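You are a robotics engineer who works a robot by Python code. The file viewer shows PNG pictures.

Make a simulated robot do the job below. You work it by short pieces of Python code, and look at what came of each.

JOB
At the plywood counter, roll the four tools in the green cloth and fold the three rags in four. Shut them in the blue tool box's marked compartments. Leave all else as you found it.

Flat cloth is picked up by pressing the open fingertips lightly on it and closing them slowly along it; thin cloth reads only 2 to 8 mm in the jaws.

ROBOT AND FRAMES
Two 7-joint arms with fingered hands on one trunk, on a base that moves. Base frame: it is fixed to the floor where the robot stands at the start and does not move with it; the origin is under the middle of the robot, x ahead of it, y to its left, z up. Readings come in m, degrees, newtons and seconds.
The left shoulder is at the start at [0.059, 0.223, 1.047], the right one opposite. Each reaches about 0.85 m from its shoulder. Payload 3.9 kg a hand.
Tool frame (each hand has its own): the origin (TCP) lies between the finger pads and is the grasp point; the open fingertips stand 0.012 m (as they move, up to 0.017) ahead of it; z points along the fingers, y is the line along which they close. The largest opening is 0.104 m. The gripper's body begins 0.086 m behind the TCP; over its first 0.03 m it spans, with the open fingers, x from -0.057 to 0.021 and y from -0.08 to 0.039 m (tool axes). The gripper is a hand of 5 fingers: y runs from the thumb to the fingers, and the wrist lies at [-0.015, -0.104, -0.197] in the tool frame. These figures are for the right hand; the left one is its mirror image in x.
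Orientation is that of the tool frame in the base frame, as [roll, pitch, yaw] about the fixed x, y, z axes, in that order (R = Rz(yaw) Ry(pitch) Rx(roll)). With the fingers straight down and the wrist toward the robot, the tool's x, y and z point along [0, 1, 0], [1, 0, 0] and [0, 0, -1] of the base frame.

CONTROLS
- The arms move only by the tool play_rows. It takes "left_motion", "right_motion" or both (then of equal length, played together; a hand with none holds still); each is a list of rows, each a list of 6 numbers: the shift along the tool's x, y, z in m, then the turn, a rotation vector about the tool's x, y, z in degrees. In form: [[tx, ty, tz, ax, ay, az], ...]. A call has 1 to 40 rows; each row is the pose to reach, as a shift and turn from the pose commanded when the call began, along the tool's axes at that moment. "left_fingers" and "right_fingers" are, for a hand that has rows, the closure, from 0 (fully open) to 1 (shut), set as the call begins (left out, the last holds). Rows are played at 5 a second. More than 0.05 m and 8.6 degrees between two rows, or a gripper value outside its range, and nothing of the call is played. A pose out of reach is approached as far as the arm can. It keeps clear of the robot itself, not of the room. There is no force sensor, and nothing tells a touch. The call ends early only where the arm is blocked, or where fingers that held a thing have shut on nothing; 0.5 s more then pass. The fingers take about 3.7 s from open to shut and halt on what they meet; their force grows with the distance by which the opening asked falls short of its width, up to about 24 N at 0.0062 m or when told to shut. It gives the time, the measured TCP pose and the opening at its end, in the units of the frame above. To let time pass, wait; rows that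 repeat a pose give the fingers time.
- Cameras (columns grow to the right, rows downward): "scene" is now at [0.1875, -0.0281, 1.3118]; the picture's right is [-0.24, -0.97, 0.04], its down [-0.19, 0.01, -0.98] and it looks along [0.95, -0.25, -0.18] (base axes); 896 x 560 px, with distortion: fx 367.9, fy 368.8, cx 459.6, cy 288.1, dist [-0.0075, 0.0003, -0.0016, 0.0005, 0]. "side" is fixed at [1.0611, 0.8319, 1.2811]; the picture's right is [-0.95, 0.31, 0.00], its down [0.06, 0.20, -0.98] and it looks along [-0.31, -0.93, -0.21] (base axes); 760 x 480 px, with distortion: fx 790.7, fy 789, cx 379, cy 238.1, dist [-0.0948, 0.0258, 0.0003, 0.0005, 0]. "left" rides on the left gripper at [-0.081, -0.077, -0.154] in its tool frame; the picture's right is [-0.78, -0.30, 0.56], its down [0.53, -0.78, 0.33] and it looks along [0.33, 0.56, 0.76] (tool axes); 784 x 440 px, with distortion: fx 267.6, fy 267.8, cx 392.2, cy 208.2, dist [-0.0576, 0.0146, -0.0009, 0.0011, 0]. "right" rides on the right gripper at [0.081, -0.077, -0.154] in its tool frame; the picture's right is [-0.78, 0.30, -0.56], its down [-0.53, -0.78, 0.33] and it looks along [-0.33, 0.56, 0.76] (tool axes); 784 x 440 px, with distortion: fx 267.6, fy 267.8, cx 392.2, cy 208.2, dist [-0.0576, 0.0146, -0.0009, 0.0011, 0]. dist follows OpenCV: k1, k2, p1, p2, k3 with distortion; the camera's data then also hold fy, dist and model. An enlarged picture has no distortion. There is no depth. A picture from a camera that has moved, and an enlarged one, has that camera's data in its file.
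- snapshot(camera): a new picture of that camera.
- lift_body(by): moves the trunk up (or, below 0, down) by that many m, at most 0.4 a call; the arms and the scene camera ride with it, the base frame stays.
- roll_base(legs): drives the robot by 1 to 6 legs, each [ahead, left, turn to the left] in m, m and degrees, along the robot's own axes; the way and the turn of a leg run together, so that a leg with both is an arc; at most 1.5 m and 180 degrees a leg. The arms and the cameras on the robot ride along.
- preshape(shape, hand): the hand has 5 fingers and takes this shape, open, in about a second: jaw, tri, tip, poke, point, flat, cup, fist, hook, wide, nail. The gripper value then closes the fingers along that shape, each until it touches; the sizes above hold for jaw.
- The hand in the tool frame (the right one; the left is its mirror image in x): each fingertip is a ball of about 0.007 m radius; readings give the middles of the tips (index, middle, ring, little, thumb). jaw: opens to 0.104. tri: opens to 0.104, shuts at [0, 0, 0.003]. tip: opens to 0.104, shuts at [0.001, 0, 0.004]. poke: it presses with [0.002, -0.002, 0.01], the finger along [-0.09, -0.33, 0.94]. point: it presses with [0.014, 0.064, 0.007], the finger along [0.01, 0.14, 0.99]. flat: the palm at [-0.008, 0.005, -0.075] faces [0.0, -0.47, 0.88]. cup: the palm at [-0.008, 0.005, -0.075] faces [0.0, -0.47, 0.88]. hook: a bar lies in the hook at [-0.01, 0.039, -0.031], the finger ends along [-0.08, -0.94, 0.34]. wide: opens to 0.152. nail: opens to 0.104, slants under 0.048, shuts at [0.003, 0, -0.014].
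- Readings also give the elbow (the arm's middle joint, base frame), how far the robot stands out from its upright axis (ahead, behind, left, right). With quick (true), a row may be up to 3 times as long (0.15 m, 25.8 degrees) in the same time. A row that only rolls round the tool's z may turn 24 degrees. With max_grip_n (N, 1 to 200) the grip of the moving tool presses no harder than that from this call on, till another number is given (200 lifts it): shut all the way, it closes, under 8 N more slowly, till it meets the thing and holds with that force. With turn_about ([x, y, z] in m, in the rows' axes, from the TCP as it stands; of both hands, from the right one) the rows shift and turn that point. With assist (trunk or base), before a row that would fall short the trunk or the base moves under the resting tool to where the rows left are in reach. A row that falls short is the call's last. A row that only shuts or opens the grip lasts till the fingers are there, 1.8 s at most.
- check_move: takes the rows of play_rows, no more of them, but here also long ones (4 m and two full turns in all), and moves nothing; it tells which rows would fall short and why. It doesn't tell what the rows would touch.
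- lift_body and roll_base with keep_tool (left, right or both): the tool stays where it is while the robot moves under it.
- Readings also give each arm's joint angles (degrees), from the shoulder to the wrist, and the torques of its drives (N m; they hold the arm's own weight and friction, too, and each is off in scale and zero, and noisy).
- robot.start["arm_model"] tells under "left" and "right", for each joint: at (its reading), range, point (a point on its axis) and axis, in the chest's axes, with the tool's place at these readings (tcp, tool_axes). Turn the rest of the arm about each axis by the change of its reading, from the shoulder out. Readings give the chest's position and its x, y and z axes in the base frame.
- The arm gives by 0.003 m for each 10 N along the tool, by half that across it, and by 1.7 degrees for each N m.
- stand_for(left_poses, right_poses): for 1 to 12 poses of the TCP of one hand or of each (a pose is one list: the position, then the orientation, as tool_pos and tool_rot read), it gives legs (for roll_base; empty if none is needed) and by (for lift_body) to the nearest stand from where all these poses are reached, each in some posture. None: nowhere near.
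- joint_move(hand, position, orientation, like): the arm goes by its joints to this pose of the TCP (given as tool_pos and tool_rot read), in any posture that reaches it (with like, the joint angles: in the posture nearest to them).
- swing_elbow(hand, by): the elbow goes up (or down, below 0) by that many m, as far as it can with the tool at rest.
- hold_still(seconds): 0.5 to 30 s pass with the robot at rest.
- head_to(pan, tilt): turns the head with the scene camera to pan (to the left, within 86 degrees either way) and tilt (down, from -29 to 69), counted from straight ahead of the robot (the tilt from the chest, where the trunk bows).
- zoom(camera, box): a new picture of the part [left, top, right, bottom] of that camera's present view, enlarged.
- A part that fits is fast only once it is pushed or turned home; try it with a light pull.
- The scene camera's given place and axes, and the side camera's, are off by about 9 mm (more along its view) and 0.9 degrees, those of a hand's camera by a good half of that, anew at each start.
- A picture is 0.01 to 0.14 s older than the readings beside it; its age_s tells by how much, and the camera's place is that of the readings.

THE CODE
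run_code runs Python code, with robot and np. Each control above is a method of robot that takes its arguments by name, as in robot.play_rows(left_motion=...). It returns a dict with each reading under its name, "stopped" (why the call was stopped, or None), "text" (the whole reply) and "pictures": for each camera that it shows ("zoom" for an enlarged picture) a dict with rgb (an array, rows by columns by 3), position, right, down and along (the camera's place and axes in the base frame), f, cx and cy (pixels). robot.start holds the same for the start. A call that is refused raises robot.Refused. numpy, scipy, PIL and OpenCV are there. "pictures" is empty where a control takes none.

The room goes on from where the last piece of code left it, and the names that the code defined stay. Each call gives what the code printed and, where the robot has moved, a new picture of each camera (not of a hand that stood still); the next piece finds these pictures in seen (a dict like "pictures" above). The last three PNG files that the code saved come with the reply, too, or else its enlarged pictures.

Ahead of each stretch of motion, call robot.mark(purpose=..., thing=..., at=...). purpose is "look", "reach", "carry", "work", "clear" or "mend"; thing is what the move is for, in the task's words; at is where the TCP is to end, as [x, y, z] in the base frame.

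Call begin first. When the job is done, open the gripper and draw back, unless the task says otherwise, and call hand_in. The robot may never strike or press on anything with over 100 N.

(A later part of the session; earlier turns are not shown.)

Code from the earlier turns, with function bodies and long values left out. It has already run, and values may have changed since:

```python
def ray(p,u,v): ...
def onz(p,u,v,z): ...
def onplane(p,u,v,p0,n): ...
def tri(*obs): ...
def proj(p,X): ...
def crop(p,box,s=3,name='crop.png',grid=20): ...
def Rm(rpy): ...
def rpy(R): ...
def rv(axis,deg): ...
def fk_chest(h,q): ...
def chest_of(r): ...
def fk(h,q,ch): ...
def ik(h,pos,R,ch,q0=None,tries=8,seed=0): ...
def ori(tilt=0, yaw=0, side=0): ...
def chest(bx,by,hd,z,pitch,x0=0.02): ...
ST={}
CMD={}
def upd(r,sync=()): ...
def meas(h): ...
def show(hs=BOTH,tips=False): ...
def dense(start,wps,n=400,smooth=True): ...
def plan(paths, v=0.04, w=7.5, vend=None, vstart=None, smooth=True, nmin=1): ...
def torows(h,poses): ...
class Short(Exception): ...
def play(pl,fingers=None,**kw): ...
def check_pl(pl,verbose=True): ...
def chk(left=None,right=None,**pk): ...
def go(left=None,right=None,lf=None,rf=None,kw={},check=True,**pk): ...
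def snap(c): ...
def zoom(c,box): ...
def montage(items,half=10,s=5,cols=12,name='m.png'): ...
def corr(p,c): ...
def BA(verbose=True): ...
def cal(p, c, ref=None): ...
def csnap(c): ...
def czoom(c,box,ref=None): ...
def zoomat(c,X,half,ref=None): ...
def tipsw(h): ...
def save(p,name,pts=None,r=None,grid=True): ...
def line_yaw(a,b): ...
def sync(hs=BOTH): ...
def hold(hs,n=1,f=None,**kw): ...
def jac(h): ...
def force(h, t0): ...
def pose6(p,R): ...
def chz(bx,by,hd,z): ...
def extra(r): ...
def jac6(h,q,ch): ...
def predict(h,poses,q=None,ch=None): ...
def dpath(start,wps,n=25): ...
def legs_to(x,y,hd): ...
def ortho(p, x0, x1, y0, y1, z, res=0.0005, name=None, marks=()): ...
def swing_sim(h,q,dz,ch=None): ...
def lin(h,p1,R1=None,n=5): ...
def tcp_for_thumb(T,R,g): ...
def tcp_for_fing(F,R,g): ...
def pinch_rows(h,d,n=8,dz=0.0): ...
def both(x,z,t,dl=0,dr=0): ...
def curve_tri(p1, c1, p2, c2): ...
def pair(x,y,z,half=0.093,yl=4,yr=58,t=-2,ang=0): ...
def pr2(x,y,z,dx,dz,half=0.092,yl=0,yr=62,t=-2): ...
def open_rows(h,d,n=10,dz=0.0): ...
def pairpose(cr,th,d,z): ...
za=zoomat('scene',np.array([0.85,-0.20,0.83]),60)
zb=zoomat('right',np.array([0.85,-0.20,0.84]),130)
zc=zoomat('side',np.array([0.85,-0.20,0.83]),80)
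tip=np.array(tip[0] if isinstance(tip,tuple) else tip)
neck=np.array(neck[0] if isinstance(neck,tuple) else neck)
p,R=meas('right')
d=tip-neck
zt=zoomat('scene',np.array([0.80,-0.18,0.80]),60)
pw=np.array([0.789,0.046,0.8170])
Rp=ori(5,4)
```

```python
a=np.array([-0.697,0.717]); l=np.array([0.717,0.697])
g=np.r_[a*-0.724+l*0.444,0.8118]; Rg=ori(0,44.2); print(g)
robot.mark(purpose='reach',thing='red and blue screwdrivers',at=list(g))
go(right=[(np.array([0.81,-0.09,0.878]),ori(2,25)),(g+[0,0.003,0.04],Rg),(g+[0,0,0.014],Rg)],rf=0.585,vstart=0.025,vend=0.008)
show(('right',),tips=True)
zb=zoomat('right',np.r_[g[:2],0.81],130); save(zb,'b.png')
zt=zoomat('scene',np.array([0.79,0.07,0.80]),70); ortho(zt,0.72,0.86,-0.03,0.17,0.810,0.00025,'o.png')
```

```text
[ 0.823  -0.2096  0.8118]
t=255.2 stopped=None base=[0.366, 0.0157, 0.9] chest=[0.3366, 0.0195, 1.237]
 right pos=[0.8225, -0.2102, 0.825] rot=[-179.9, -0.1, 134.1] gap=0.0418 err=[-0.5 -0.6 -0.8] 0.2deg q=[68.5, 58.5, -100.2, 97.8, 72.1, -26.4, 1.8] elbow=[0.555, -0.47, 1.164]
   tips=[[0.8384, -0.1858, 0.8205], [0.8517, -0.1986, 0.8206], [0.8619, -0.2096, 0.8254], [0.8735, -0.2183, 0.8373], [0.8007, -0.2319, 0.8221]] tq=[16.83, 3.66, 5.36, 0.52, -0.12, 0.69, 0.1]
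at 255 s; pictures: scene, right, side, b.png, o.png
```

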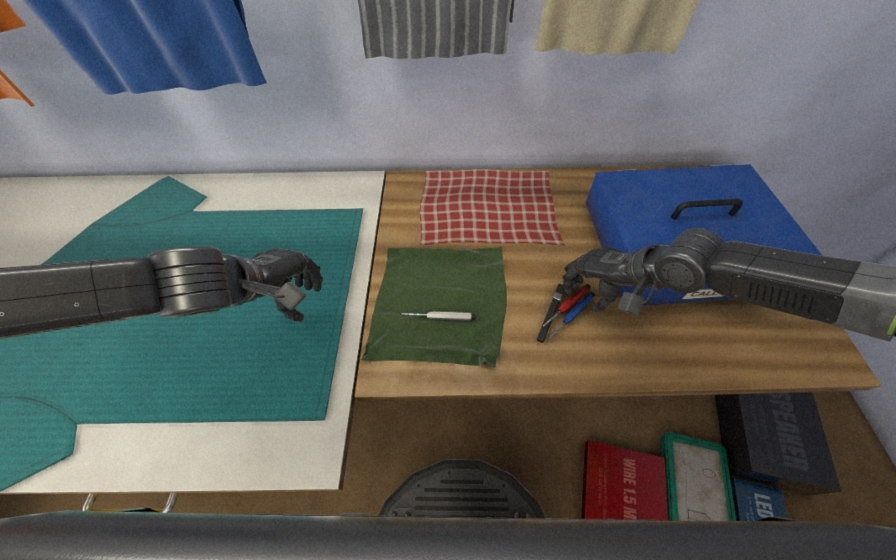

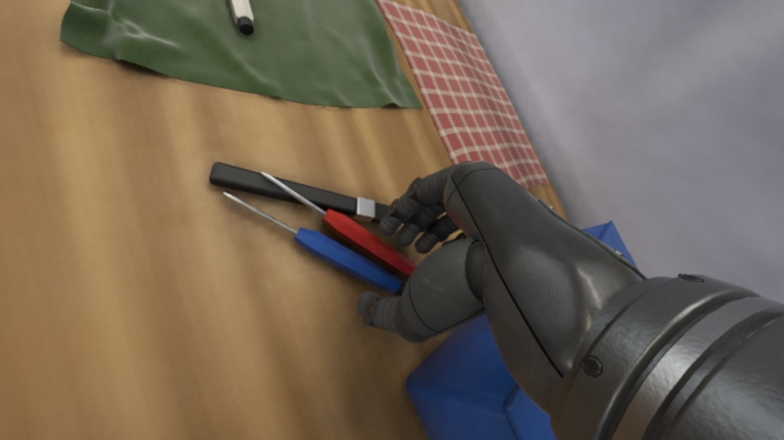

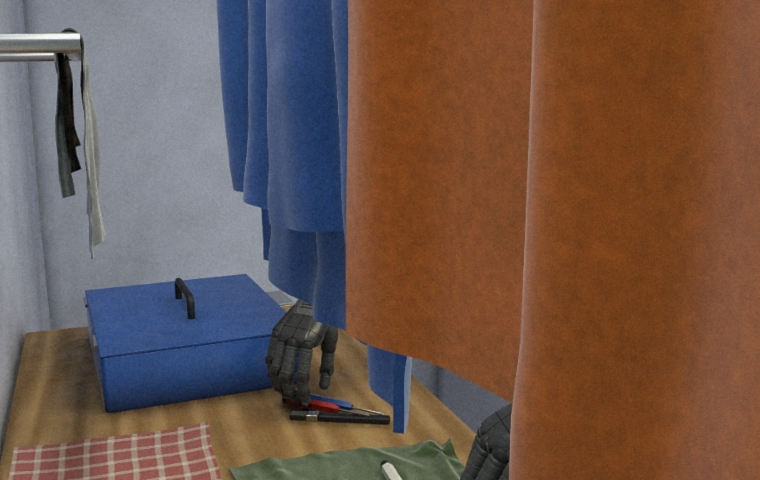

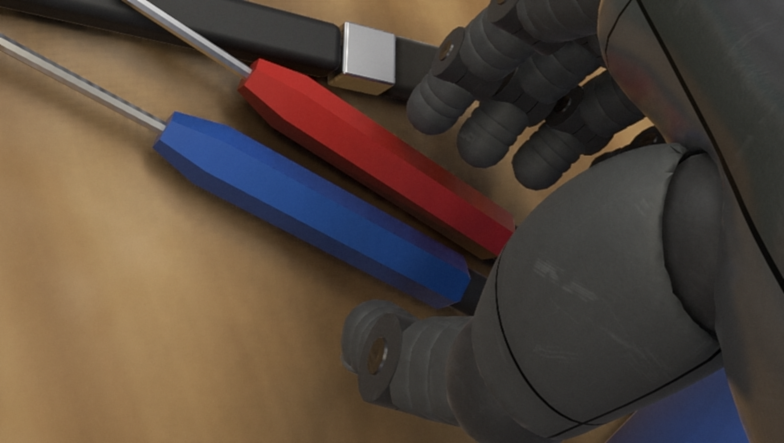

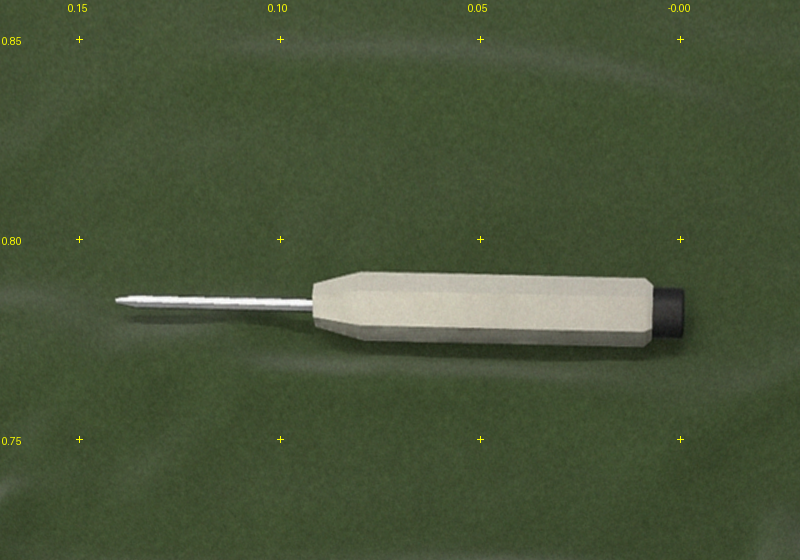

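```python
go(right=[(g+[0.0005,0.0005,0],Rg)],vend=0.005,vstart=0.008)
hold('right',1,0.86,max_grip_n=6)
hold('right',2)
show(('right',),tips=True)
robot.mark(purpose='carry',thing='red and blue screwdrivers',at=[0.808,0.046,0.82])
go(right=[(g+[0.0005,0.0005,0.022],Rg)],vstart=0.005,vend=0.008,v=0.008)
show(('right',),tips=True)
zb=zoomat('right',np.r_[g[:2],0.83],150); save(zb,'b.png')
zc=zoomat('side',np.array([0.81,-0.19,0.82]),80); save(zc,'c.png')
za=zoomat('scene',np.array([0.80,-0.18,0.82]),60); save(za,'a.png')
```

```text
t=258.6 stopped=None base=[0.366, 0.0157, 0.9] chest=[0.3361, 0.0196, 1.237]
 right pos=[0.8225, -0.2093, 0.8116] rot=[-179.9, 0.0, 134.1] gap=0.0274 err=[-1.  -0.2 -0.2] 0.1deg q=[66.9, 57.3, -100.3, 96.0, 71.2, -25.1, 1.9] elbow=[0.558, -0.466, 1.157]
   tips=[[0.8339, -0.1905, 0.807], [0.8442, -0.2038, 0.8071], [0.8547, -0.2157, 0.8116], [0.8638, -0.2273, 0.8235], [0.8083, -0.2227, 0.8092]] tq=[16.63, 3.44, 4.78, -0.22, -0.04, 0.51, 0.02]
t=259.7 stopped=stopped in row 3 (right hand): the held thing left the tool; the commanded pose is now the measured one base=[0.366, 0.0157, 0.9] chest=[0.3364, 0.0195, 1.237]
 right pos=[0.8231, -0.2087, 0.8326] rot=[-179.9, 0.0, 134.1] gap=0.0196 err=[0. 0. 0.] 0.0deg q=[68.7, 58.8, -99.3, 98.7, 71.9, -27.7, 2.3] elbow=[0.554, -0.471, 1.165]
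Traceback (most recent call last):
  File "code92", line 6, in <module>
    go(right=[(g+[0.0005,0.0005,0.022],Rg)],vstart=0.005,vend=0.008,v=0.008)
    ~~^^^^^^^^^^^^^^^^^^^^^^^^^^^^^^^^^^^^^^^^^^^^^^^^^^^^^^^^^^^^^^^^^^^^^^
  File "code13", line 33, in go
    return play(pl,f,**kw)
  File "code13", line 16, in play
    show(tuple(pl)); raise Short('stopped: '+str(r['stopped']))
                     ^^^^^^^^^^^^^^^^^^^^^^^^^^^^^^^^^^^^^^^^^^
Short: stopped: stopped in row 3 (right hand): the held thing left the tool; the commanded pose is now the measured one
at 260 s; pictures: scene, right, side
```

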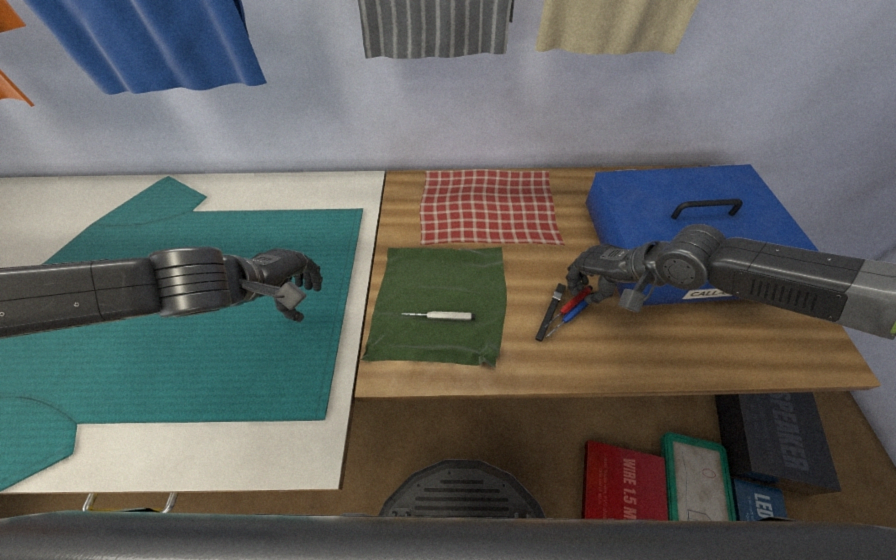

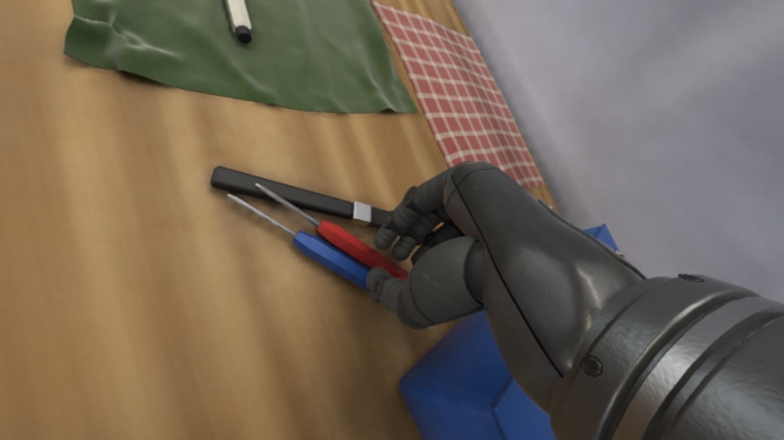

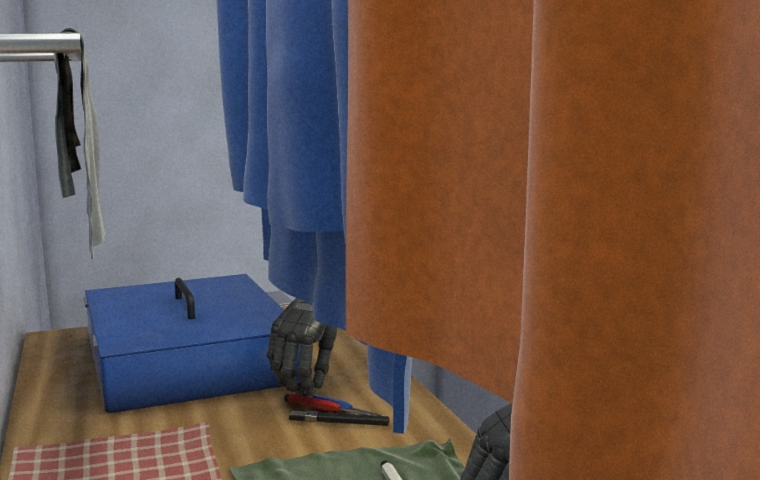

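```python
zb=zoomat('right',np.array([0.80,-0.18,0.81]),150); save(zb,'b.png')
zc=zoomat('side',np.array([0.81,-0.19,0.82]),80); save(zc,'c.png')
za=zoomat('scene',np.array([0.80,-0.18,0.81]),60); ortho(za,0.72,0.89,-0.27,-0.10,0.8085,0.0002,'o.png')
```

```text
at 260 s; pictures: b.png, c.png, o.png
```

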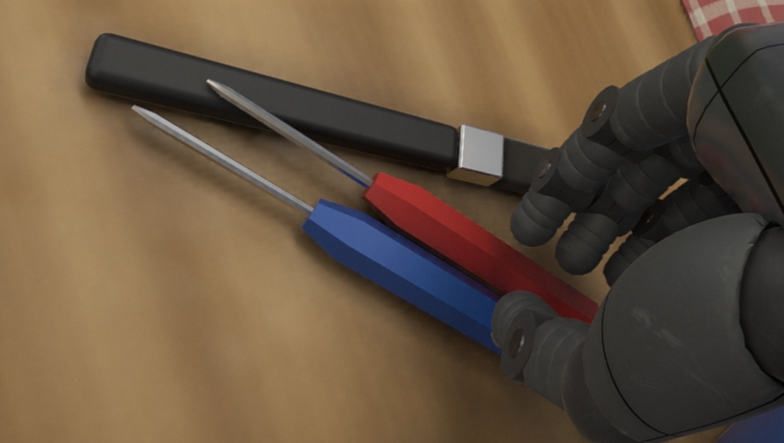

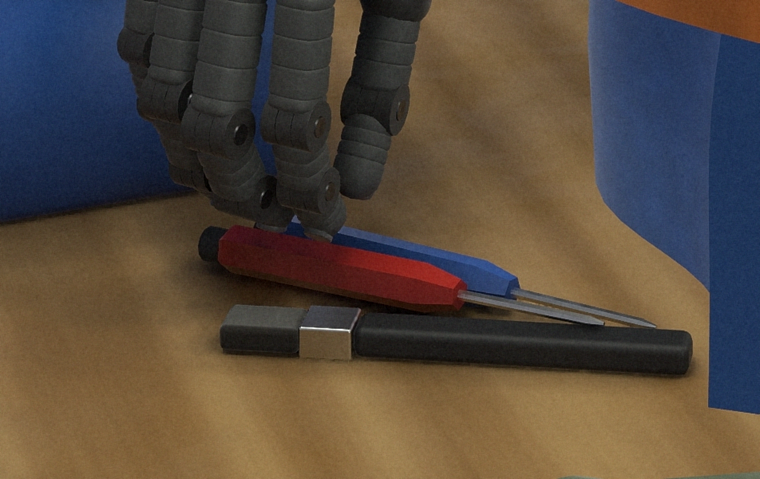

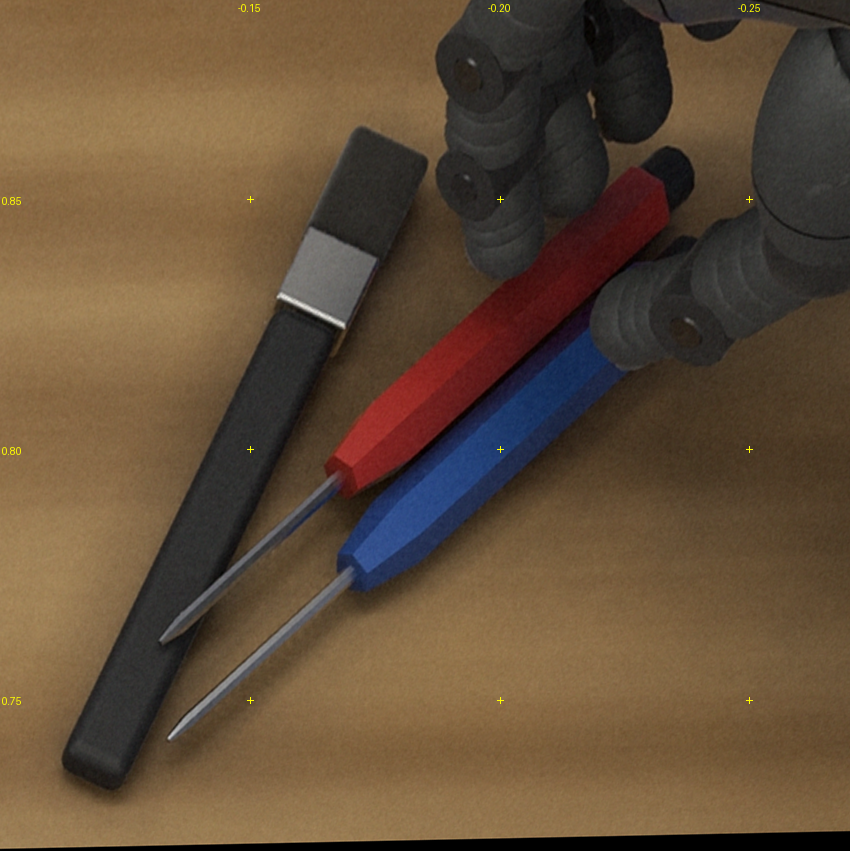

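```python
def pz(p,x,y,z=0.8085): return (p,*proj(p,np.array([x,y,z]))[0])
o=lambda u,v:(0.89-v*0.0002,-0.10-u*0.0002)
print('red neck',tri(pz(za,*o(338,478)),(zb,369,185),(zc,460,295)))
print('red tip',tri(pz(za,*o(161,641)),(zb,208,81),(zc,605,324)))
print('red cap',tri(pz(za,*o(675,170)),(zc,203,245)))
print('blue neck',tri(pz(za,*o(351,572)),(zb,311,211),(zc,513,292)))
print('blue tip',tri(pz(za,*o(168,740)),(zb,133,107),(zc,657,326)))
show(('right',),tips=True)
zb2=zoomat('right',np.array([0.81,-0.20,0.81]),70); save(zb2,'b.png')
zc2=zoomat('side',np.array([0.83,-0.21,0.815]),64); save(zc2,'c.png')
```

```text
red neck (array([ 0.7931, -0.1676,  0.81  ]), [0.0006, 0.0008, 0.0007])
red tip (array([ 0.7594, -0.1315,  0.812 ]), [0.0005, 0.0011, 0.0014])
red cap (array([ 0.8574, -0.2358,  0.8061]), [0.0002, 0.0002])
blue neck (array([ 0.7759, -0.1705,  0.8076]), [0.0002, 0.0008, 0.001])
blue tip (array([ 0.7422, -0.1341,  0.8075]), [0.0004, 0.0012, 0.0013])
t=259.7 stopped=stopped in row 3 (right hand): the held thing left the tool; the commanded pose is now the measured one base=[0.366, 0.0157, 0.9] chest=[0.3364, 0.0195, 1.237]
 right pos=[0.8231, -0.2087, 0.8326] rot=[-179.9, 0.0, 134.1] gap=0.0196 err=[0. 0. 0.] 0.0deg q=[68.7, 58.8, -99.3, 98.7, 71.9, -27.7, 2.3] elbow=[0.554, -0.471, 1.165]
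   tips=[[0.8299, -0.1936, 0.8299], [0.8422, -0.2056, 0.8281], [0.853, -0.2162, 0.8328], [0.8644, -0.2267, 0.8445], [0.8138, -0.218, 0.8309]] tq=[17.3, 4.21, 5.23, 0.39, 0.03, 0.63, 0.05]
at 260 s; pictures: b.png, c.png
```

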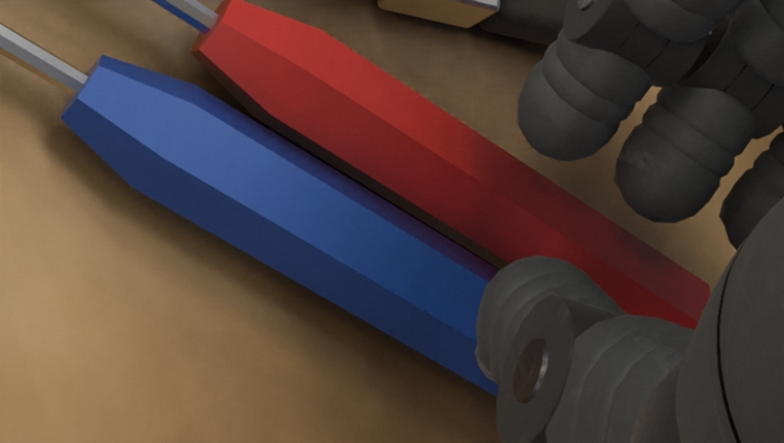

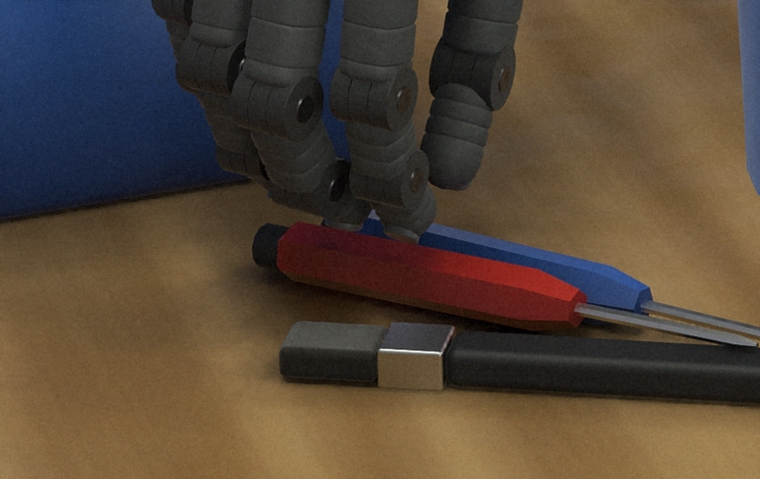

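```python
a=np.array([-0.682,0.731]); l=np.array([0.731,0.682]); Rg=ori(0,43)
gb=np.r_[a*-0.701+l*0.4502,0.8305]
robot.mark(purpose='mend',thing='blue screwdriver',at=[*(gb[:2]-0.025*l),0.822])
play({'right':lin('right',gb,Rg,n=4)},{'right':0.955},max_grip_n=10)
t0=ST['right_joint torques']
play({'right':lin('right',np.r_[gb[:2],0.8208],n=3)})
show(('right',),tips=True); print(force('right',t0))
go(right=[(np.r_[gb[:2]-0.025*l,0.8208],Rg)],v=0.008,vstart=0.005,vend=0.005)
show(('right',),tips=True)
zb=zoomat('right',np.array([0.79,-0.20,0.81]),150); save(zb,'b.png')
za=zoomat('scene',np.array([0.79,-0.19,0.81]),65); ortho(za,0.71,0.88,-0.28,-0.11,0.8085,0.0002,'o.png')
```

```text
t=261.9 stopped=None base=[0.366, 0.0157, 0.9] chest=[0.3357, 0.0198, 1.2371]
 right pos=[0.8076, -0.2048, 0.8237] rot=[179.9, 0.0, 133.1] gap=0.0033 err=[0.4 0.6 2.9] 0.1deg q=[66.0, 59.7, -98.5, 101.3, 64.3, -27.3, 9.3] elbow=[0.547, -0.474, 1.159]
   tips=[[0.8088, -0.1955, 0.8192], [0.8209, -0.2077, 0.8203], [0.8337, -0.217, 0.8235], [0.8448, -0.2266, 0.836], [0.8003, -0.2119, 0.8211]] tq=[12.82, 4.36, 3.92, -0.16, -0.09, 0.33, 0.09]
[-0.5804 -0.6559  6.2486]
t=263.3 stopped=None base=[0.366, 0.0156, 0.9] chest=[0.3353, 0.0195, 1.237]
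 right pos=[0.7892, -0.2219, 0.8247] rot=[179.8, 0.0, 133.0] gap=0.0026 err=[0.3 0.5 3.9] 0.2deg q=[65.2, 63.8, -98.8, 104.3, 64.2, -26.0, 8.1] elbow=[0.527, -0.487, 1.165]
   tips=[[0.7896, -0.214, 0.8212], [0.8025, -0.2248, 0.8213], [0.8152, -0.2341, 0.8245], [0.8263, -0.2437, 0.837], [0.7819, -0.229, 0.8221]] tq=[12.54, 4.53, 3.46, -0.25, -0.02, 0.33, 0.0]
at 263 s; pictures: scene, right, side, b.png, o.png
```

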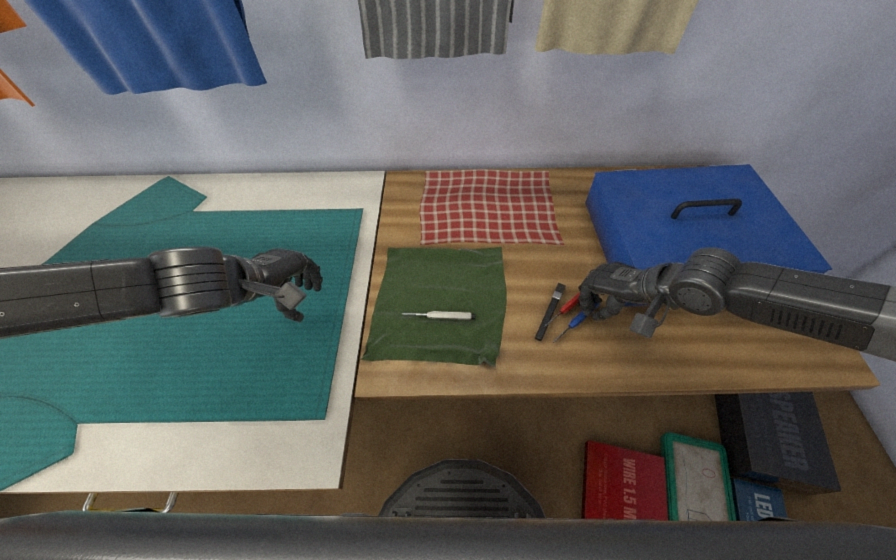

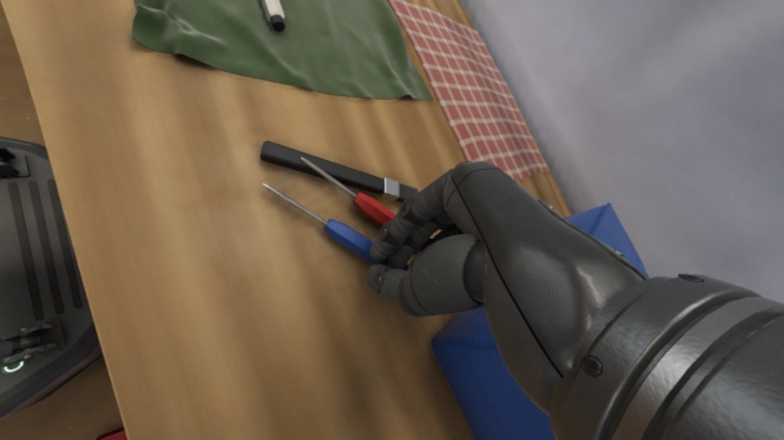

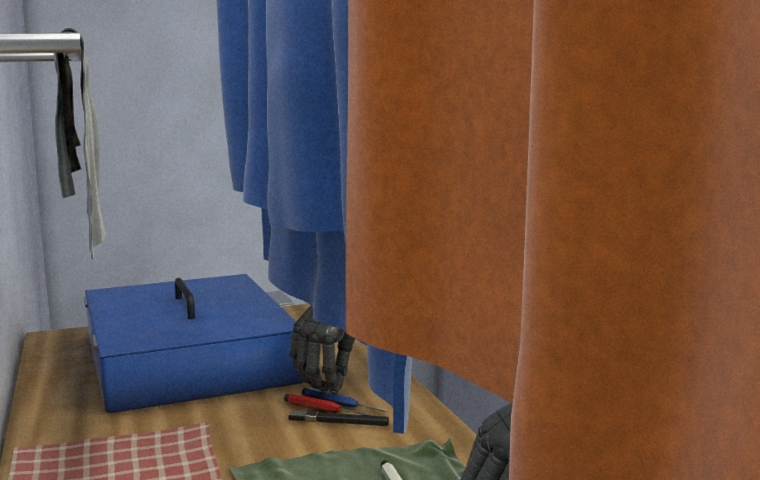

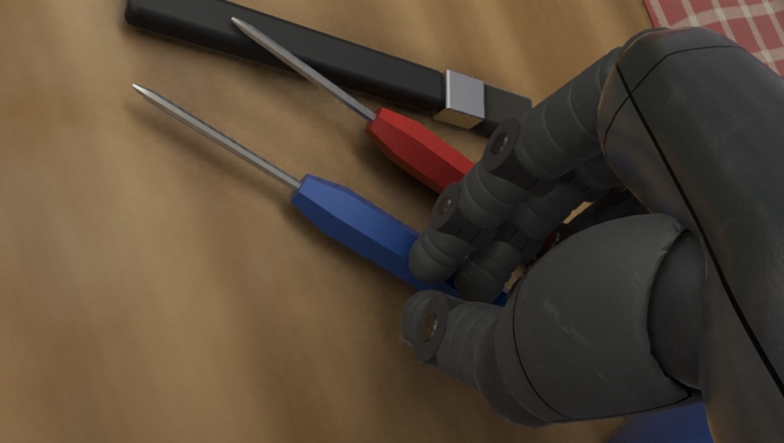

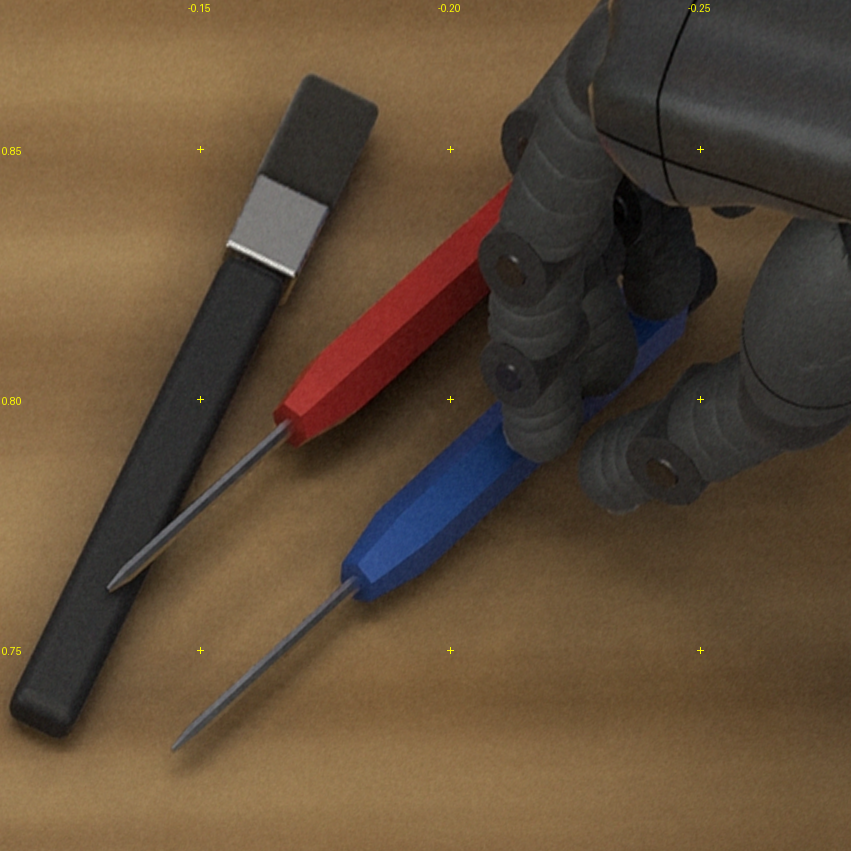

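```python
gb=np.r_[a*-0.700+l*0.4295,0.812]
robot.mark(purpose='reach',thing='blue screwdriver',at=list(gb))
play({'right':lin('right',np.r_[gb[:2]-0.002*l,0.8285],Rg,n=2)})
play({'right':lin('right',np.r_[gb[:2],0.8275],Rg,n=4)},{'right':0.75})
go(right=[(gb,Rg)],vstart=0.006,vend=0.005)
show(('right',),tips=True)
play({'right':lin('right',gb+np.r_[0.004*l,0],n=3)+[(gb+np.r_[0.004*l,0],Rg)]*3},{'right':1.0},max_grip_n=10)
show(('right',),tips=True)
robot.mark(purpose='carry',thing='blue screwdriver',at=[0.799,0.046,0.82])
go(right=[(gb+np.r_[0.004*l,0.035],Rg)],vstart=0.006,vend=0.02)
show(('right',),tips=True)
X=meas('right')[0]+np.r_[0.05*a,-0.005]
za=zoomat('scene',X,60); save(za,'a.png')
zb=zoomat('right',X,150); save(zb,'b.png')
zc=zoomat('side',X,80); save(zc,'c.png')
```

```text
t=266.7 stopped=None base=[0.366, 0.0157, 0.9] chest=[0.3358, 0.0199, 1.2371]
 right pos=[0.7924, -0.2176, 0.8165] rot=[179.7, 0.1, 133.1] gap=0.0248 err=[1.  1.2 4.5] 0.3deg q=[64.0, 62.5, -98.4, 103.0, 63.0, -25.3, 8.8] elbow=[0.5321, -0.483, 1.16]
   tips=[[0.8027, -0.199, 0.8124], [0.814, -0.2122, 0.8124], [0.8251, -0.2231, 0.8165], [0.8376, -0.2336, 0.829], [0.7765, -0.2322, 0.8136]] tq=[9.81, 4.78, 2.96, 0.15, 0.04, -0.02, 0.07]
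t=268.4 stopped=None base=[0.366, 0.0157, 0.9] chest=[0.3354, 0.0196, 1.237]
 right pos=[0.7943, -0.2156, 0.8155] rot=[179.8, 0.1, 133.1] gap=0.0081 err=[0.  0.5 3.5] 0.2deg q=[63.9, 61.9, -98.2, 102.5, 62.8, -25.6, 9.1] elbow=[0.534, -0.481, 1.158]
   tips=[[0.7989, -0.2038, 0.8113], [0.8093, -0.2164, 0.8122], [0.8178, -0.2311, 0.8153], [0.83, -0.2406, 0.8277], [0.7845, -0.225, 0.8122]] tq=[12.47, 3.33, 3.45, -0.06, 0.05, 0.23, 0.06]
t=269.5 stopped=None base=[0.366, 0.0157, 0.9] chest=[0.3363, 0.0194, 1.237]
 right pos=[0.7943, -0.2161, 0.8473] rot=[-179.9, -0.1, 133.1] gap=0.0 err=[ 0.  -0.   0.3] 0.2deg q=[67.1, 64.3, -97.0, 106.4, 66.0, -29.8, 8.0] elbow=[0.528, -0.488, 1.172]
   tips=[[0.795, -0.2067, 0.8426], [0.8078, -0.219, 0.8428], [0.8165, -0.2341, 0.8472], [0.8283, -0.2421, 0.8591], [0.7902, -0.2201, 0.8445]] tq=[15.77, 4.75, 5.03, 0.46, 0.03, 0.69, 0.04]
at 270 s; pictures: scene, right, side, a.png, b.png, c.png
```

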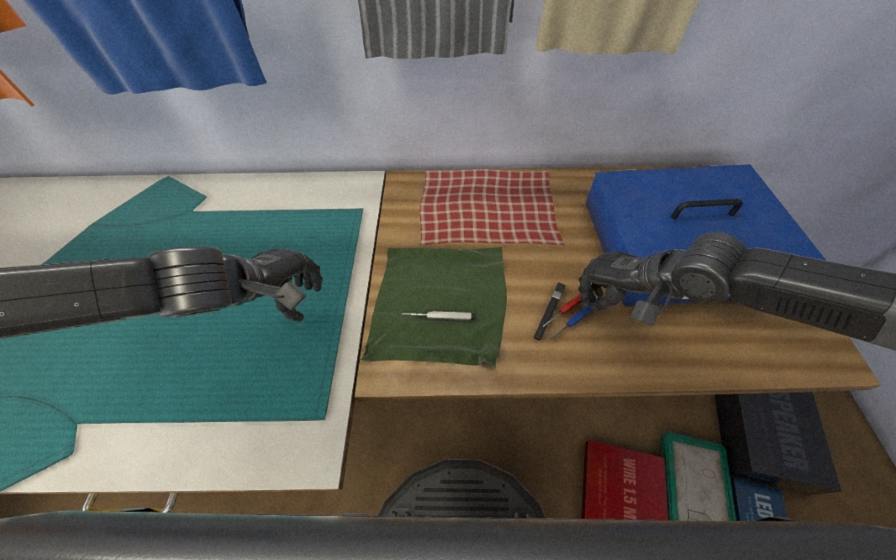

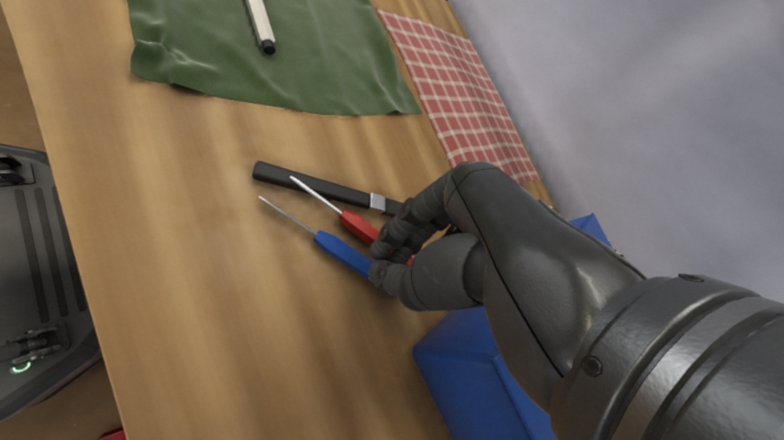

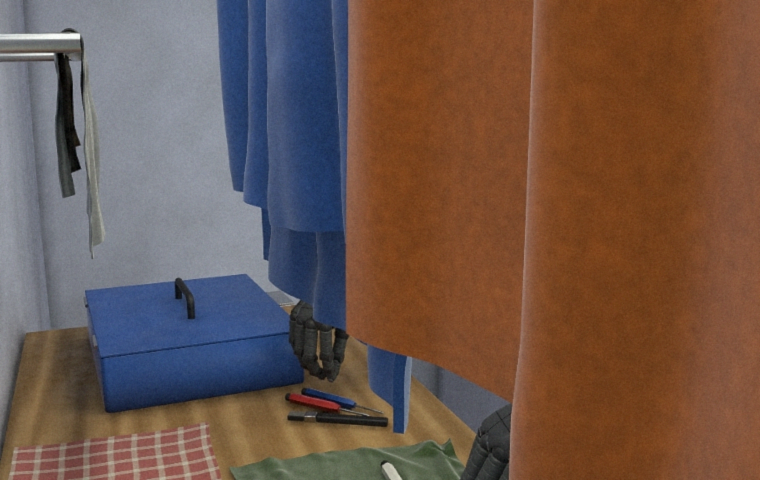

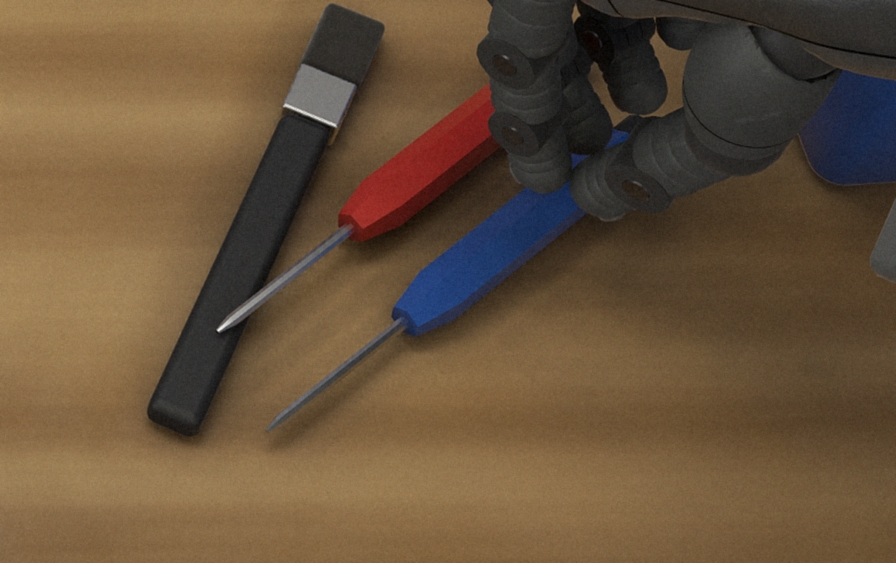

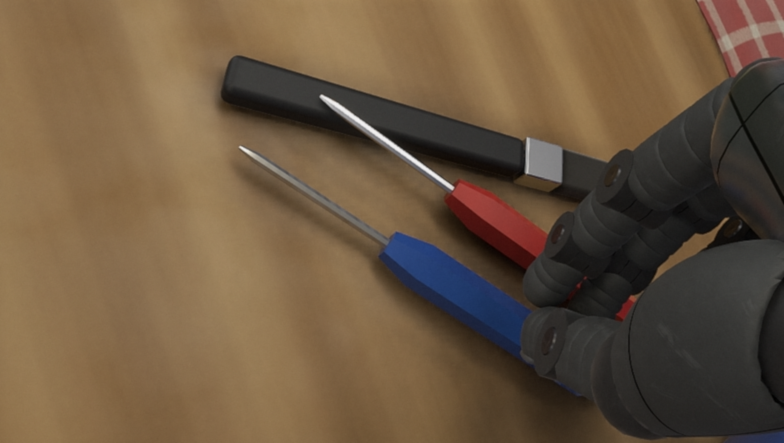

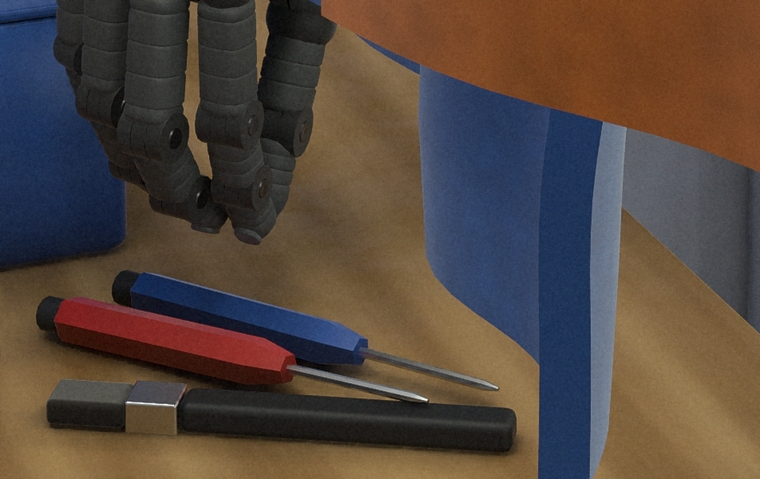

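```python
bn=tri((za,404,322),(zb,388,242),(zc,363,352))[0]; bt=tri((za,267,431),(zb,240,148),(zc,499,388))[0]
rn=tri((za,350,228),(zb,452,190),(zc,289,368))[0]; rt=tri((za,218,331),(zb,321,97),(zc,430,401))[0]
for n_,t_ in ((bn,bt),(rn,rt)):
    d=t_-n_; yw=np.degrees(np.arctan2(d[1],d[0]))-90; u=d/np.linalg.norm(d); m=n_-0.047*u
    print(np.round(n_,4),np.round(t_,4),round(yw,1),'mid',np.round(m,4),'c',round(m[:2]@l,4),'s',round(m[:2]@a,4))
```

```text
[ 0.768  -0.1778  0.8079] [ 0.7365 -0.1399  0.8077] 39.8 mid [ 0.7981 -0.2139  0.808 ] c 0.4375 s -0.7007
[ 0.794  -0.1673  0.8104] [ 0.7618 -0.1295  0.8119] 40.5 mid [ 0.8244 -0.203   0.8089] c 0.4642 s -0.7107
at 270 s; pictures: none, as the robot has not moved
```

```python
def al(y): y=np.radians(y); return np.array([-np.sin(y),np.cos(y),0]),np.array([np.cos(y),np.sin(y),0])
a3,l3=al(40); Rg=ori(0,40); m=np.array([0.7981,-0.2139,0])
robot.mark(purpose='mend',thing='blue screwdriver',at=list(m-0.03*l3+[0,0,0.812]))
p1=m-0.010*l3
play({'right':lin('right',p1+[0,0,0.831],Rg,n=5)},{'right':0.70})
go(right=[(p1+[0,0,0.8195],Rg)],vstart=0.006,vend=0.005)
show(('right',),tips=True)
go(right=[(p1-0.010*l3+[0,0,0.8145],Rg),(p1-0.024*l3+[0,0,0.8118],Rg)],v=0.007,vstart=0.005,vend=0.005)
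show(('right',),tips=True)
X=meas('right')[0]+0.05*a3-[0,0,0.004]
za=zoomat('scene',X,65); ortho(za,0.70,0.87,-0.29,-0.12,0.8085,0.0002,'o.png',marks=list(tipsw('right')))
```

```text
t=271.7 stopped=None base=[0.366, 0.0157, 0.9] chest=[0.3363, 0.0194, 1.237]
 right pos=[0.7905, -0.2206, 0.8201] rot=[179.9, 0.1, 130.0] gap=0.0296 err=[ 0.1 -0.3  0.6] 0.1deg q=[62.2, 63.5, -96.0, 104.9, 57.5, -27.4, 15.7] elbow=[0.526, -0.486, 1.158]
   tips=[[0.8043, -0.2013, 0.8157], [0.8147, -0.2139, 0.8157], [0.8265, -0.2279, 0.8206], [0.8361, -0.2366, 0.8333], [0.7715, -0.2359, 0.8168]] tq=[14.04, 5.1, 4.96, 0.62, -0.16, 0.58, 0.1]
t=273.0 stopped=None base=[0.366, 0.0157, 0.9] chest=[0.3358, 0.0193, 1.237]
 right pos=[0.7719, -0.2358, 0.8121] rot=[179.9, 0.1, 130.0] gap=0.0303 err=[-0.2 -0.   0.3] 0.1deg q=[60.2, 66.6, -96.4, 106.4, 56.0, -25.1, 15.4] elbow=[0.509, -0.494, 1.161]
   tips=[[0.7857, -0.2165, 0.8077], [0.7961, -0.2291, 0.8077], [0.8079, -0.2431, 0.8126], [0.8175, -0.2518, 0.8253], [0.7529, -0.2511, 0.8088]] tq=[13.78, 5.11, 4.29, 0.28, -0.08, 0.51, 0.01]
at 273 s; pictures: scene, right, side, o.png
```

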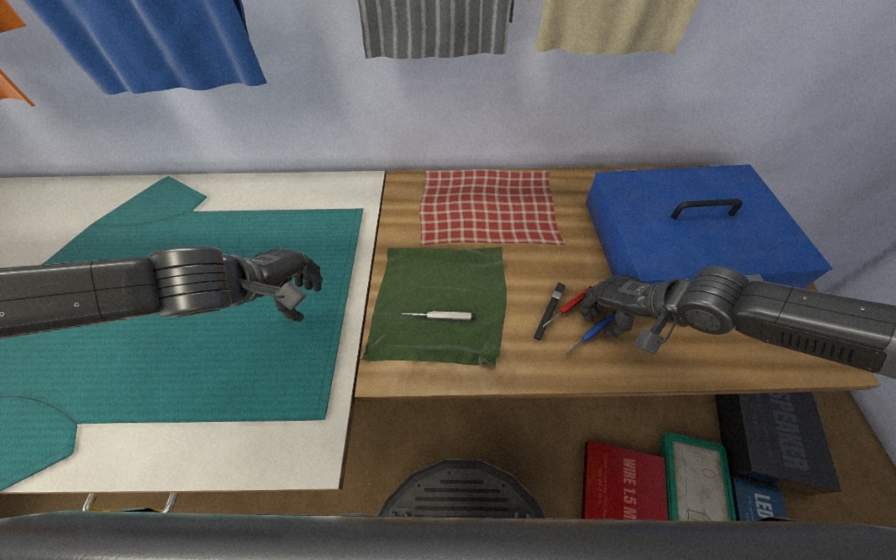

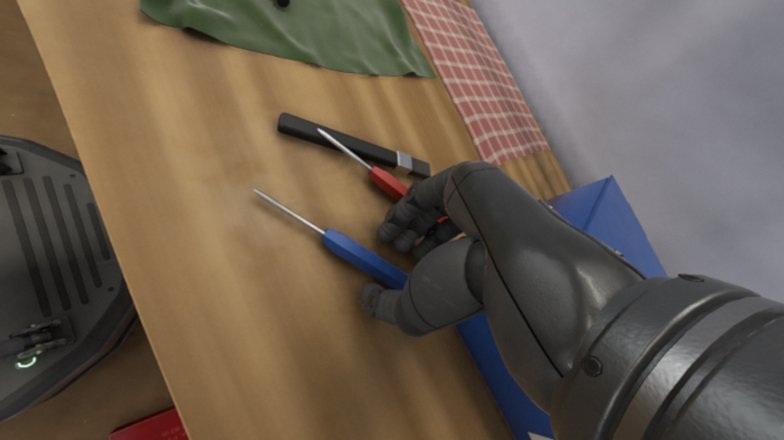

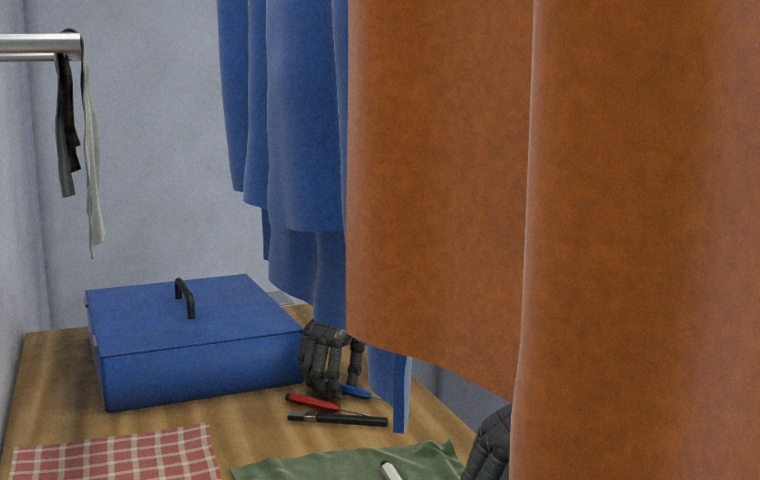

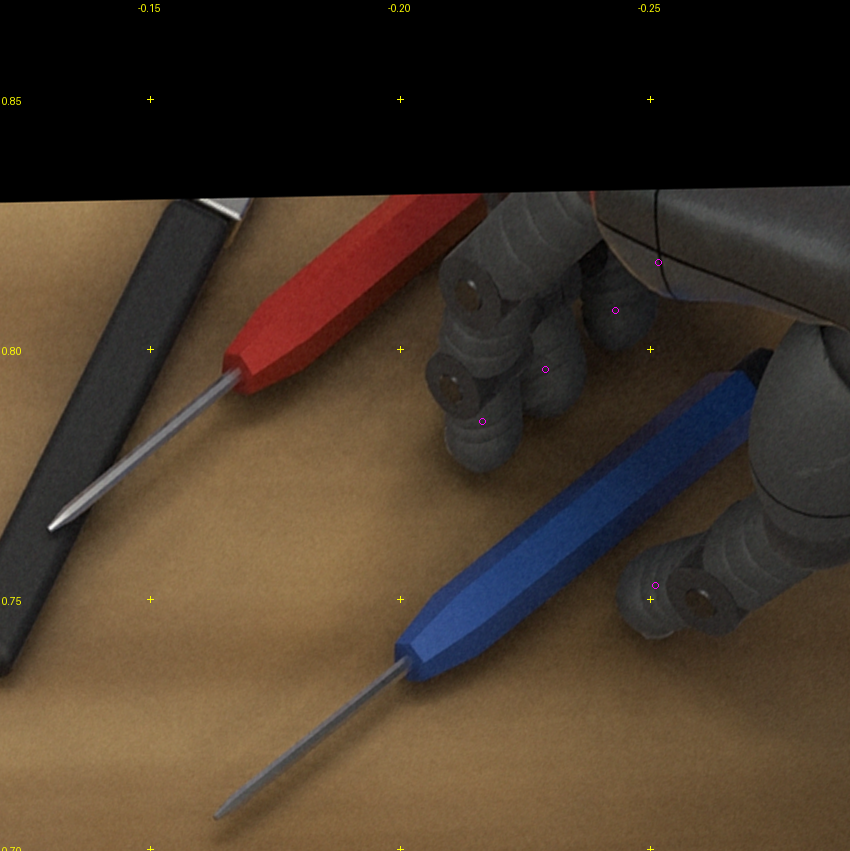

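```python
p2=CMD['right'][0]-0.003*l3
robot.mark(purpose='reach',thing='blue screwdriver',at=list(p2))
play({'right':lin('right',p2,n=2)+[(p2,Rg)]*4},{'right':1.0},max_grip_n=10)
show(('right',))
robot.mark(purpose='carry',thing='blue screwdriver',at=[0.799,0.046,0.82])
go(right=[(p2+[0,0.002,0.04],Rg)],vstart=0.006,vend=0.02)
show(('right',),tips=True)
X=meas('right')[0]+0.05*a3-[0,0,0.005]
za=zoomat('scene',X,60); save(za,'a.png')
zb=zoomat('right',X,150); save(zb,'b.png')
```

```text
t=274.9 stopped=None base=[0.366, 0.0157, 0.9] chest=[0.3361, 0.0193, 1.237]
 right pos=[0.7697, -0.2378, 0.8118] rot=[179.9, 0.2, 130.0] gap=0.0104 err=[-0.1 -0.1  0. ] 0.2deg q=[60.0, 67.0, -96.5, 106.7, 55.9, -24.9, 15.3] elbow=[0.507, -0.496, 1.162]
t=276.0 stopped=None base=[0.366, 0.0157, 0.9] chest=[0.3359, 0.0193, 1.2375]
 right pos=[0.7691, -0.2361, 0.8523] rot=[179.9, 0.1, 129.9] gap=0.0089 err=[-0.7 -0.4  0.5] 0.2deg q=[65.9, 70.0, -97.2, 111.8, 59.9, -29.2, 14.4] elbow=[0.5, -0.503, 1.181]
   tips=[[0.7747, -0.2237, 0.8486], [0.7843, -0.2385, 0.8477], [0.7921, -0.2523, 0.8517], [0.8018, -0.2632, 0.865], [0.7576, -0.2444, 0.8499]] tq=[14.23, 4.95, 5.01, 0.67, -0.01, 0.68, 0.02]
at 276 s; pictures: scene, right, side, a.png, b.png
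```

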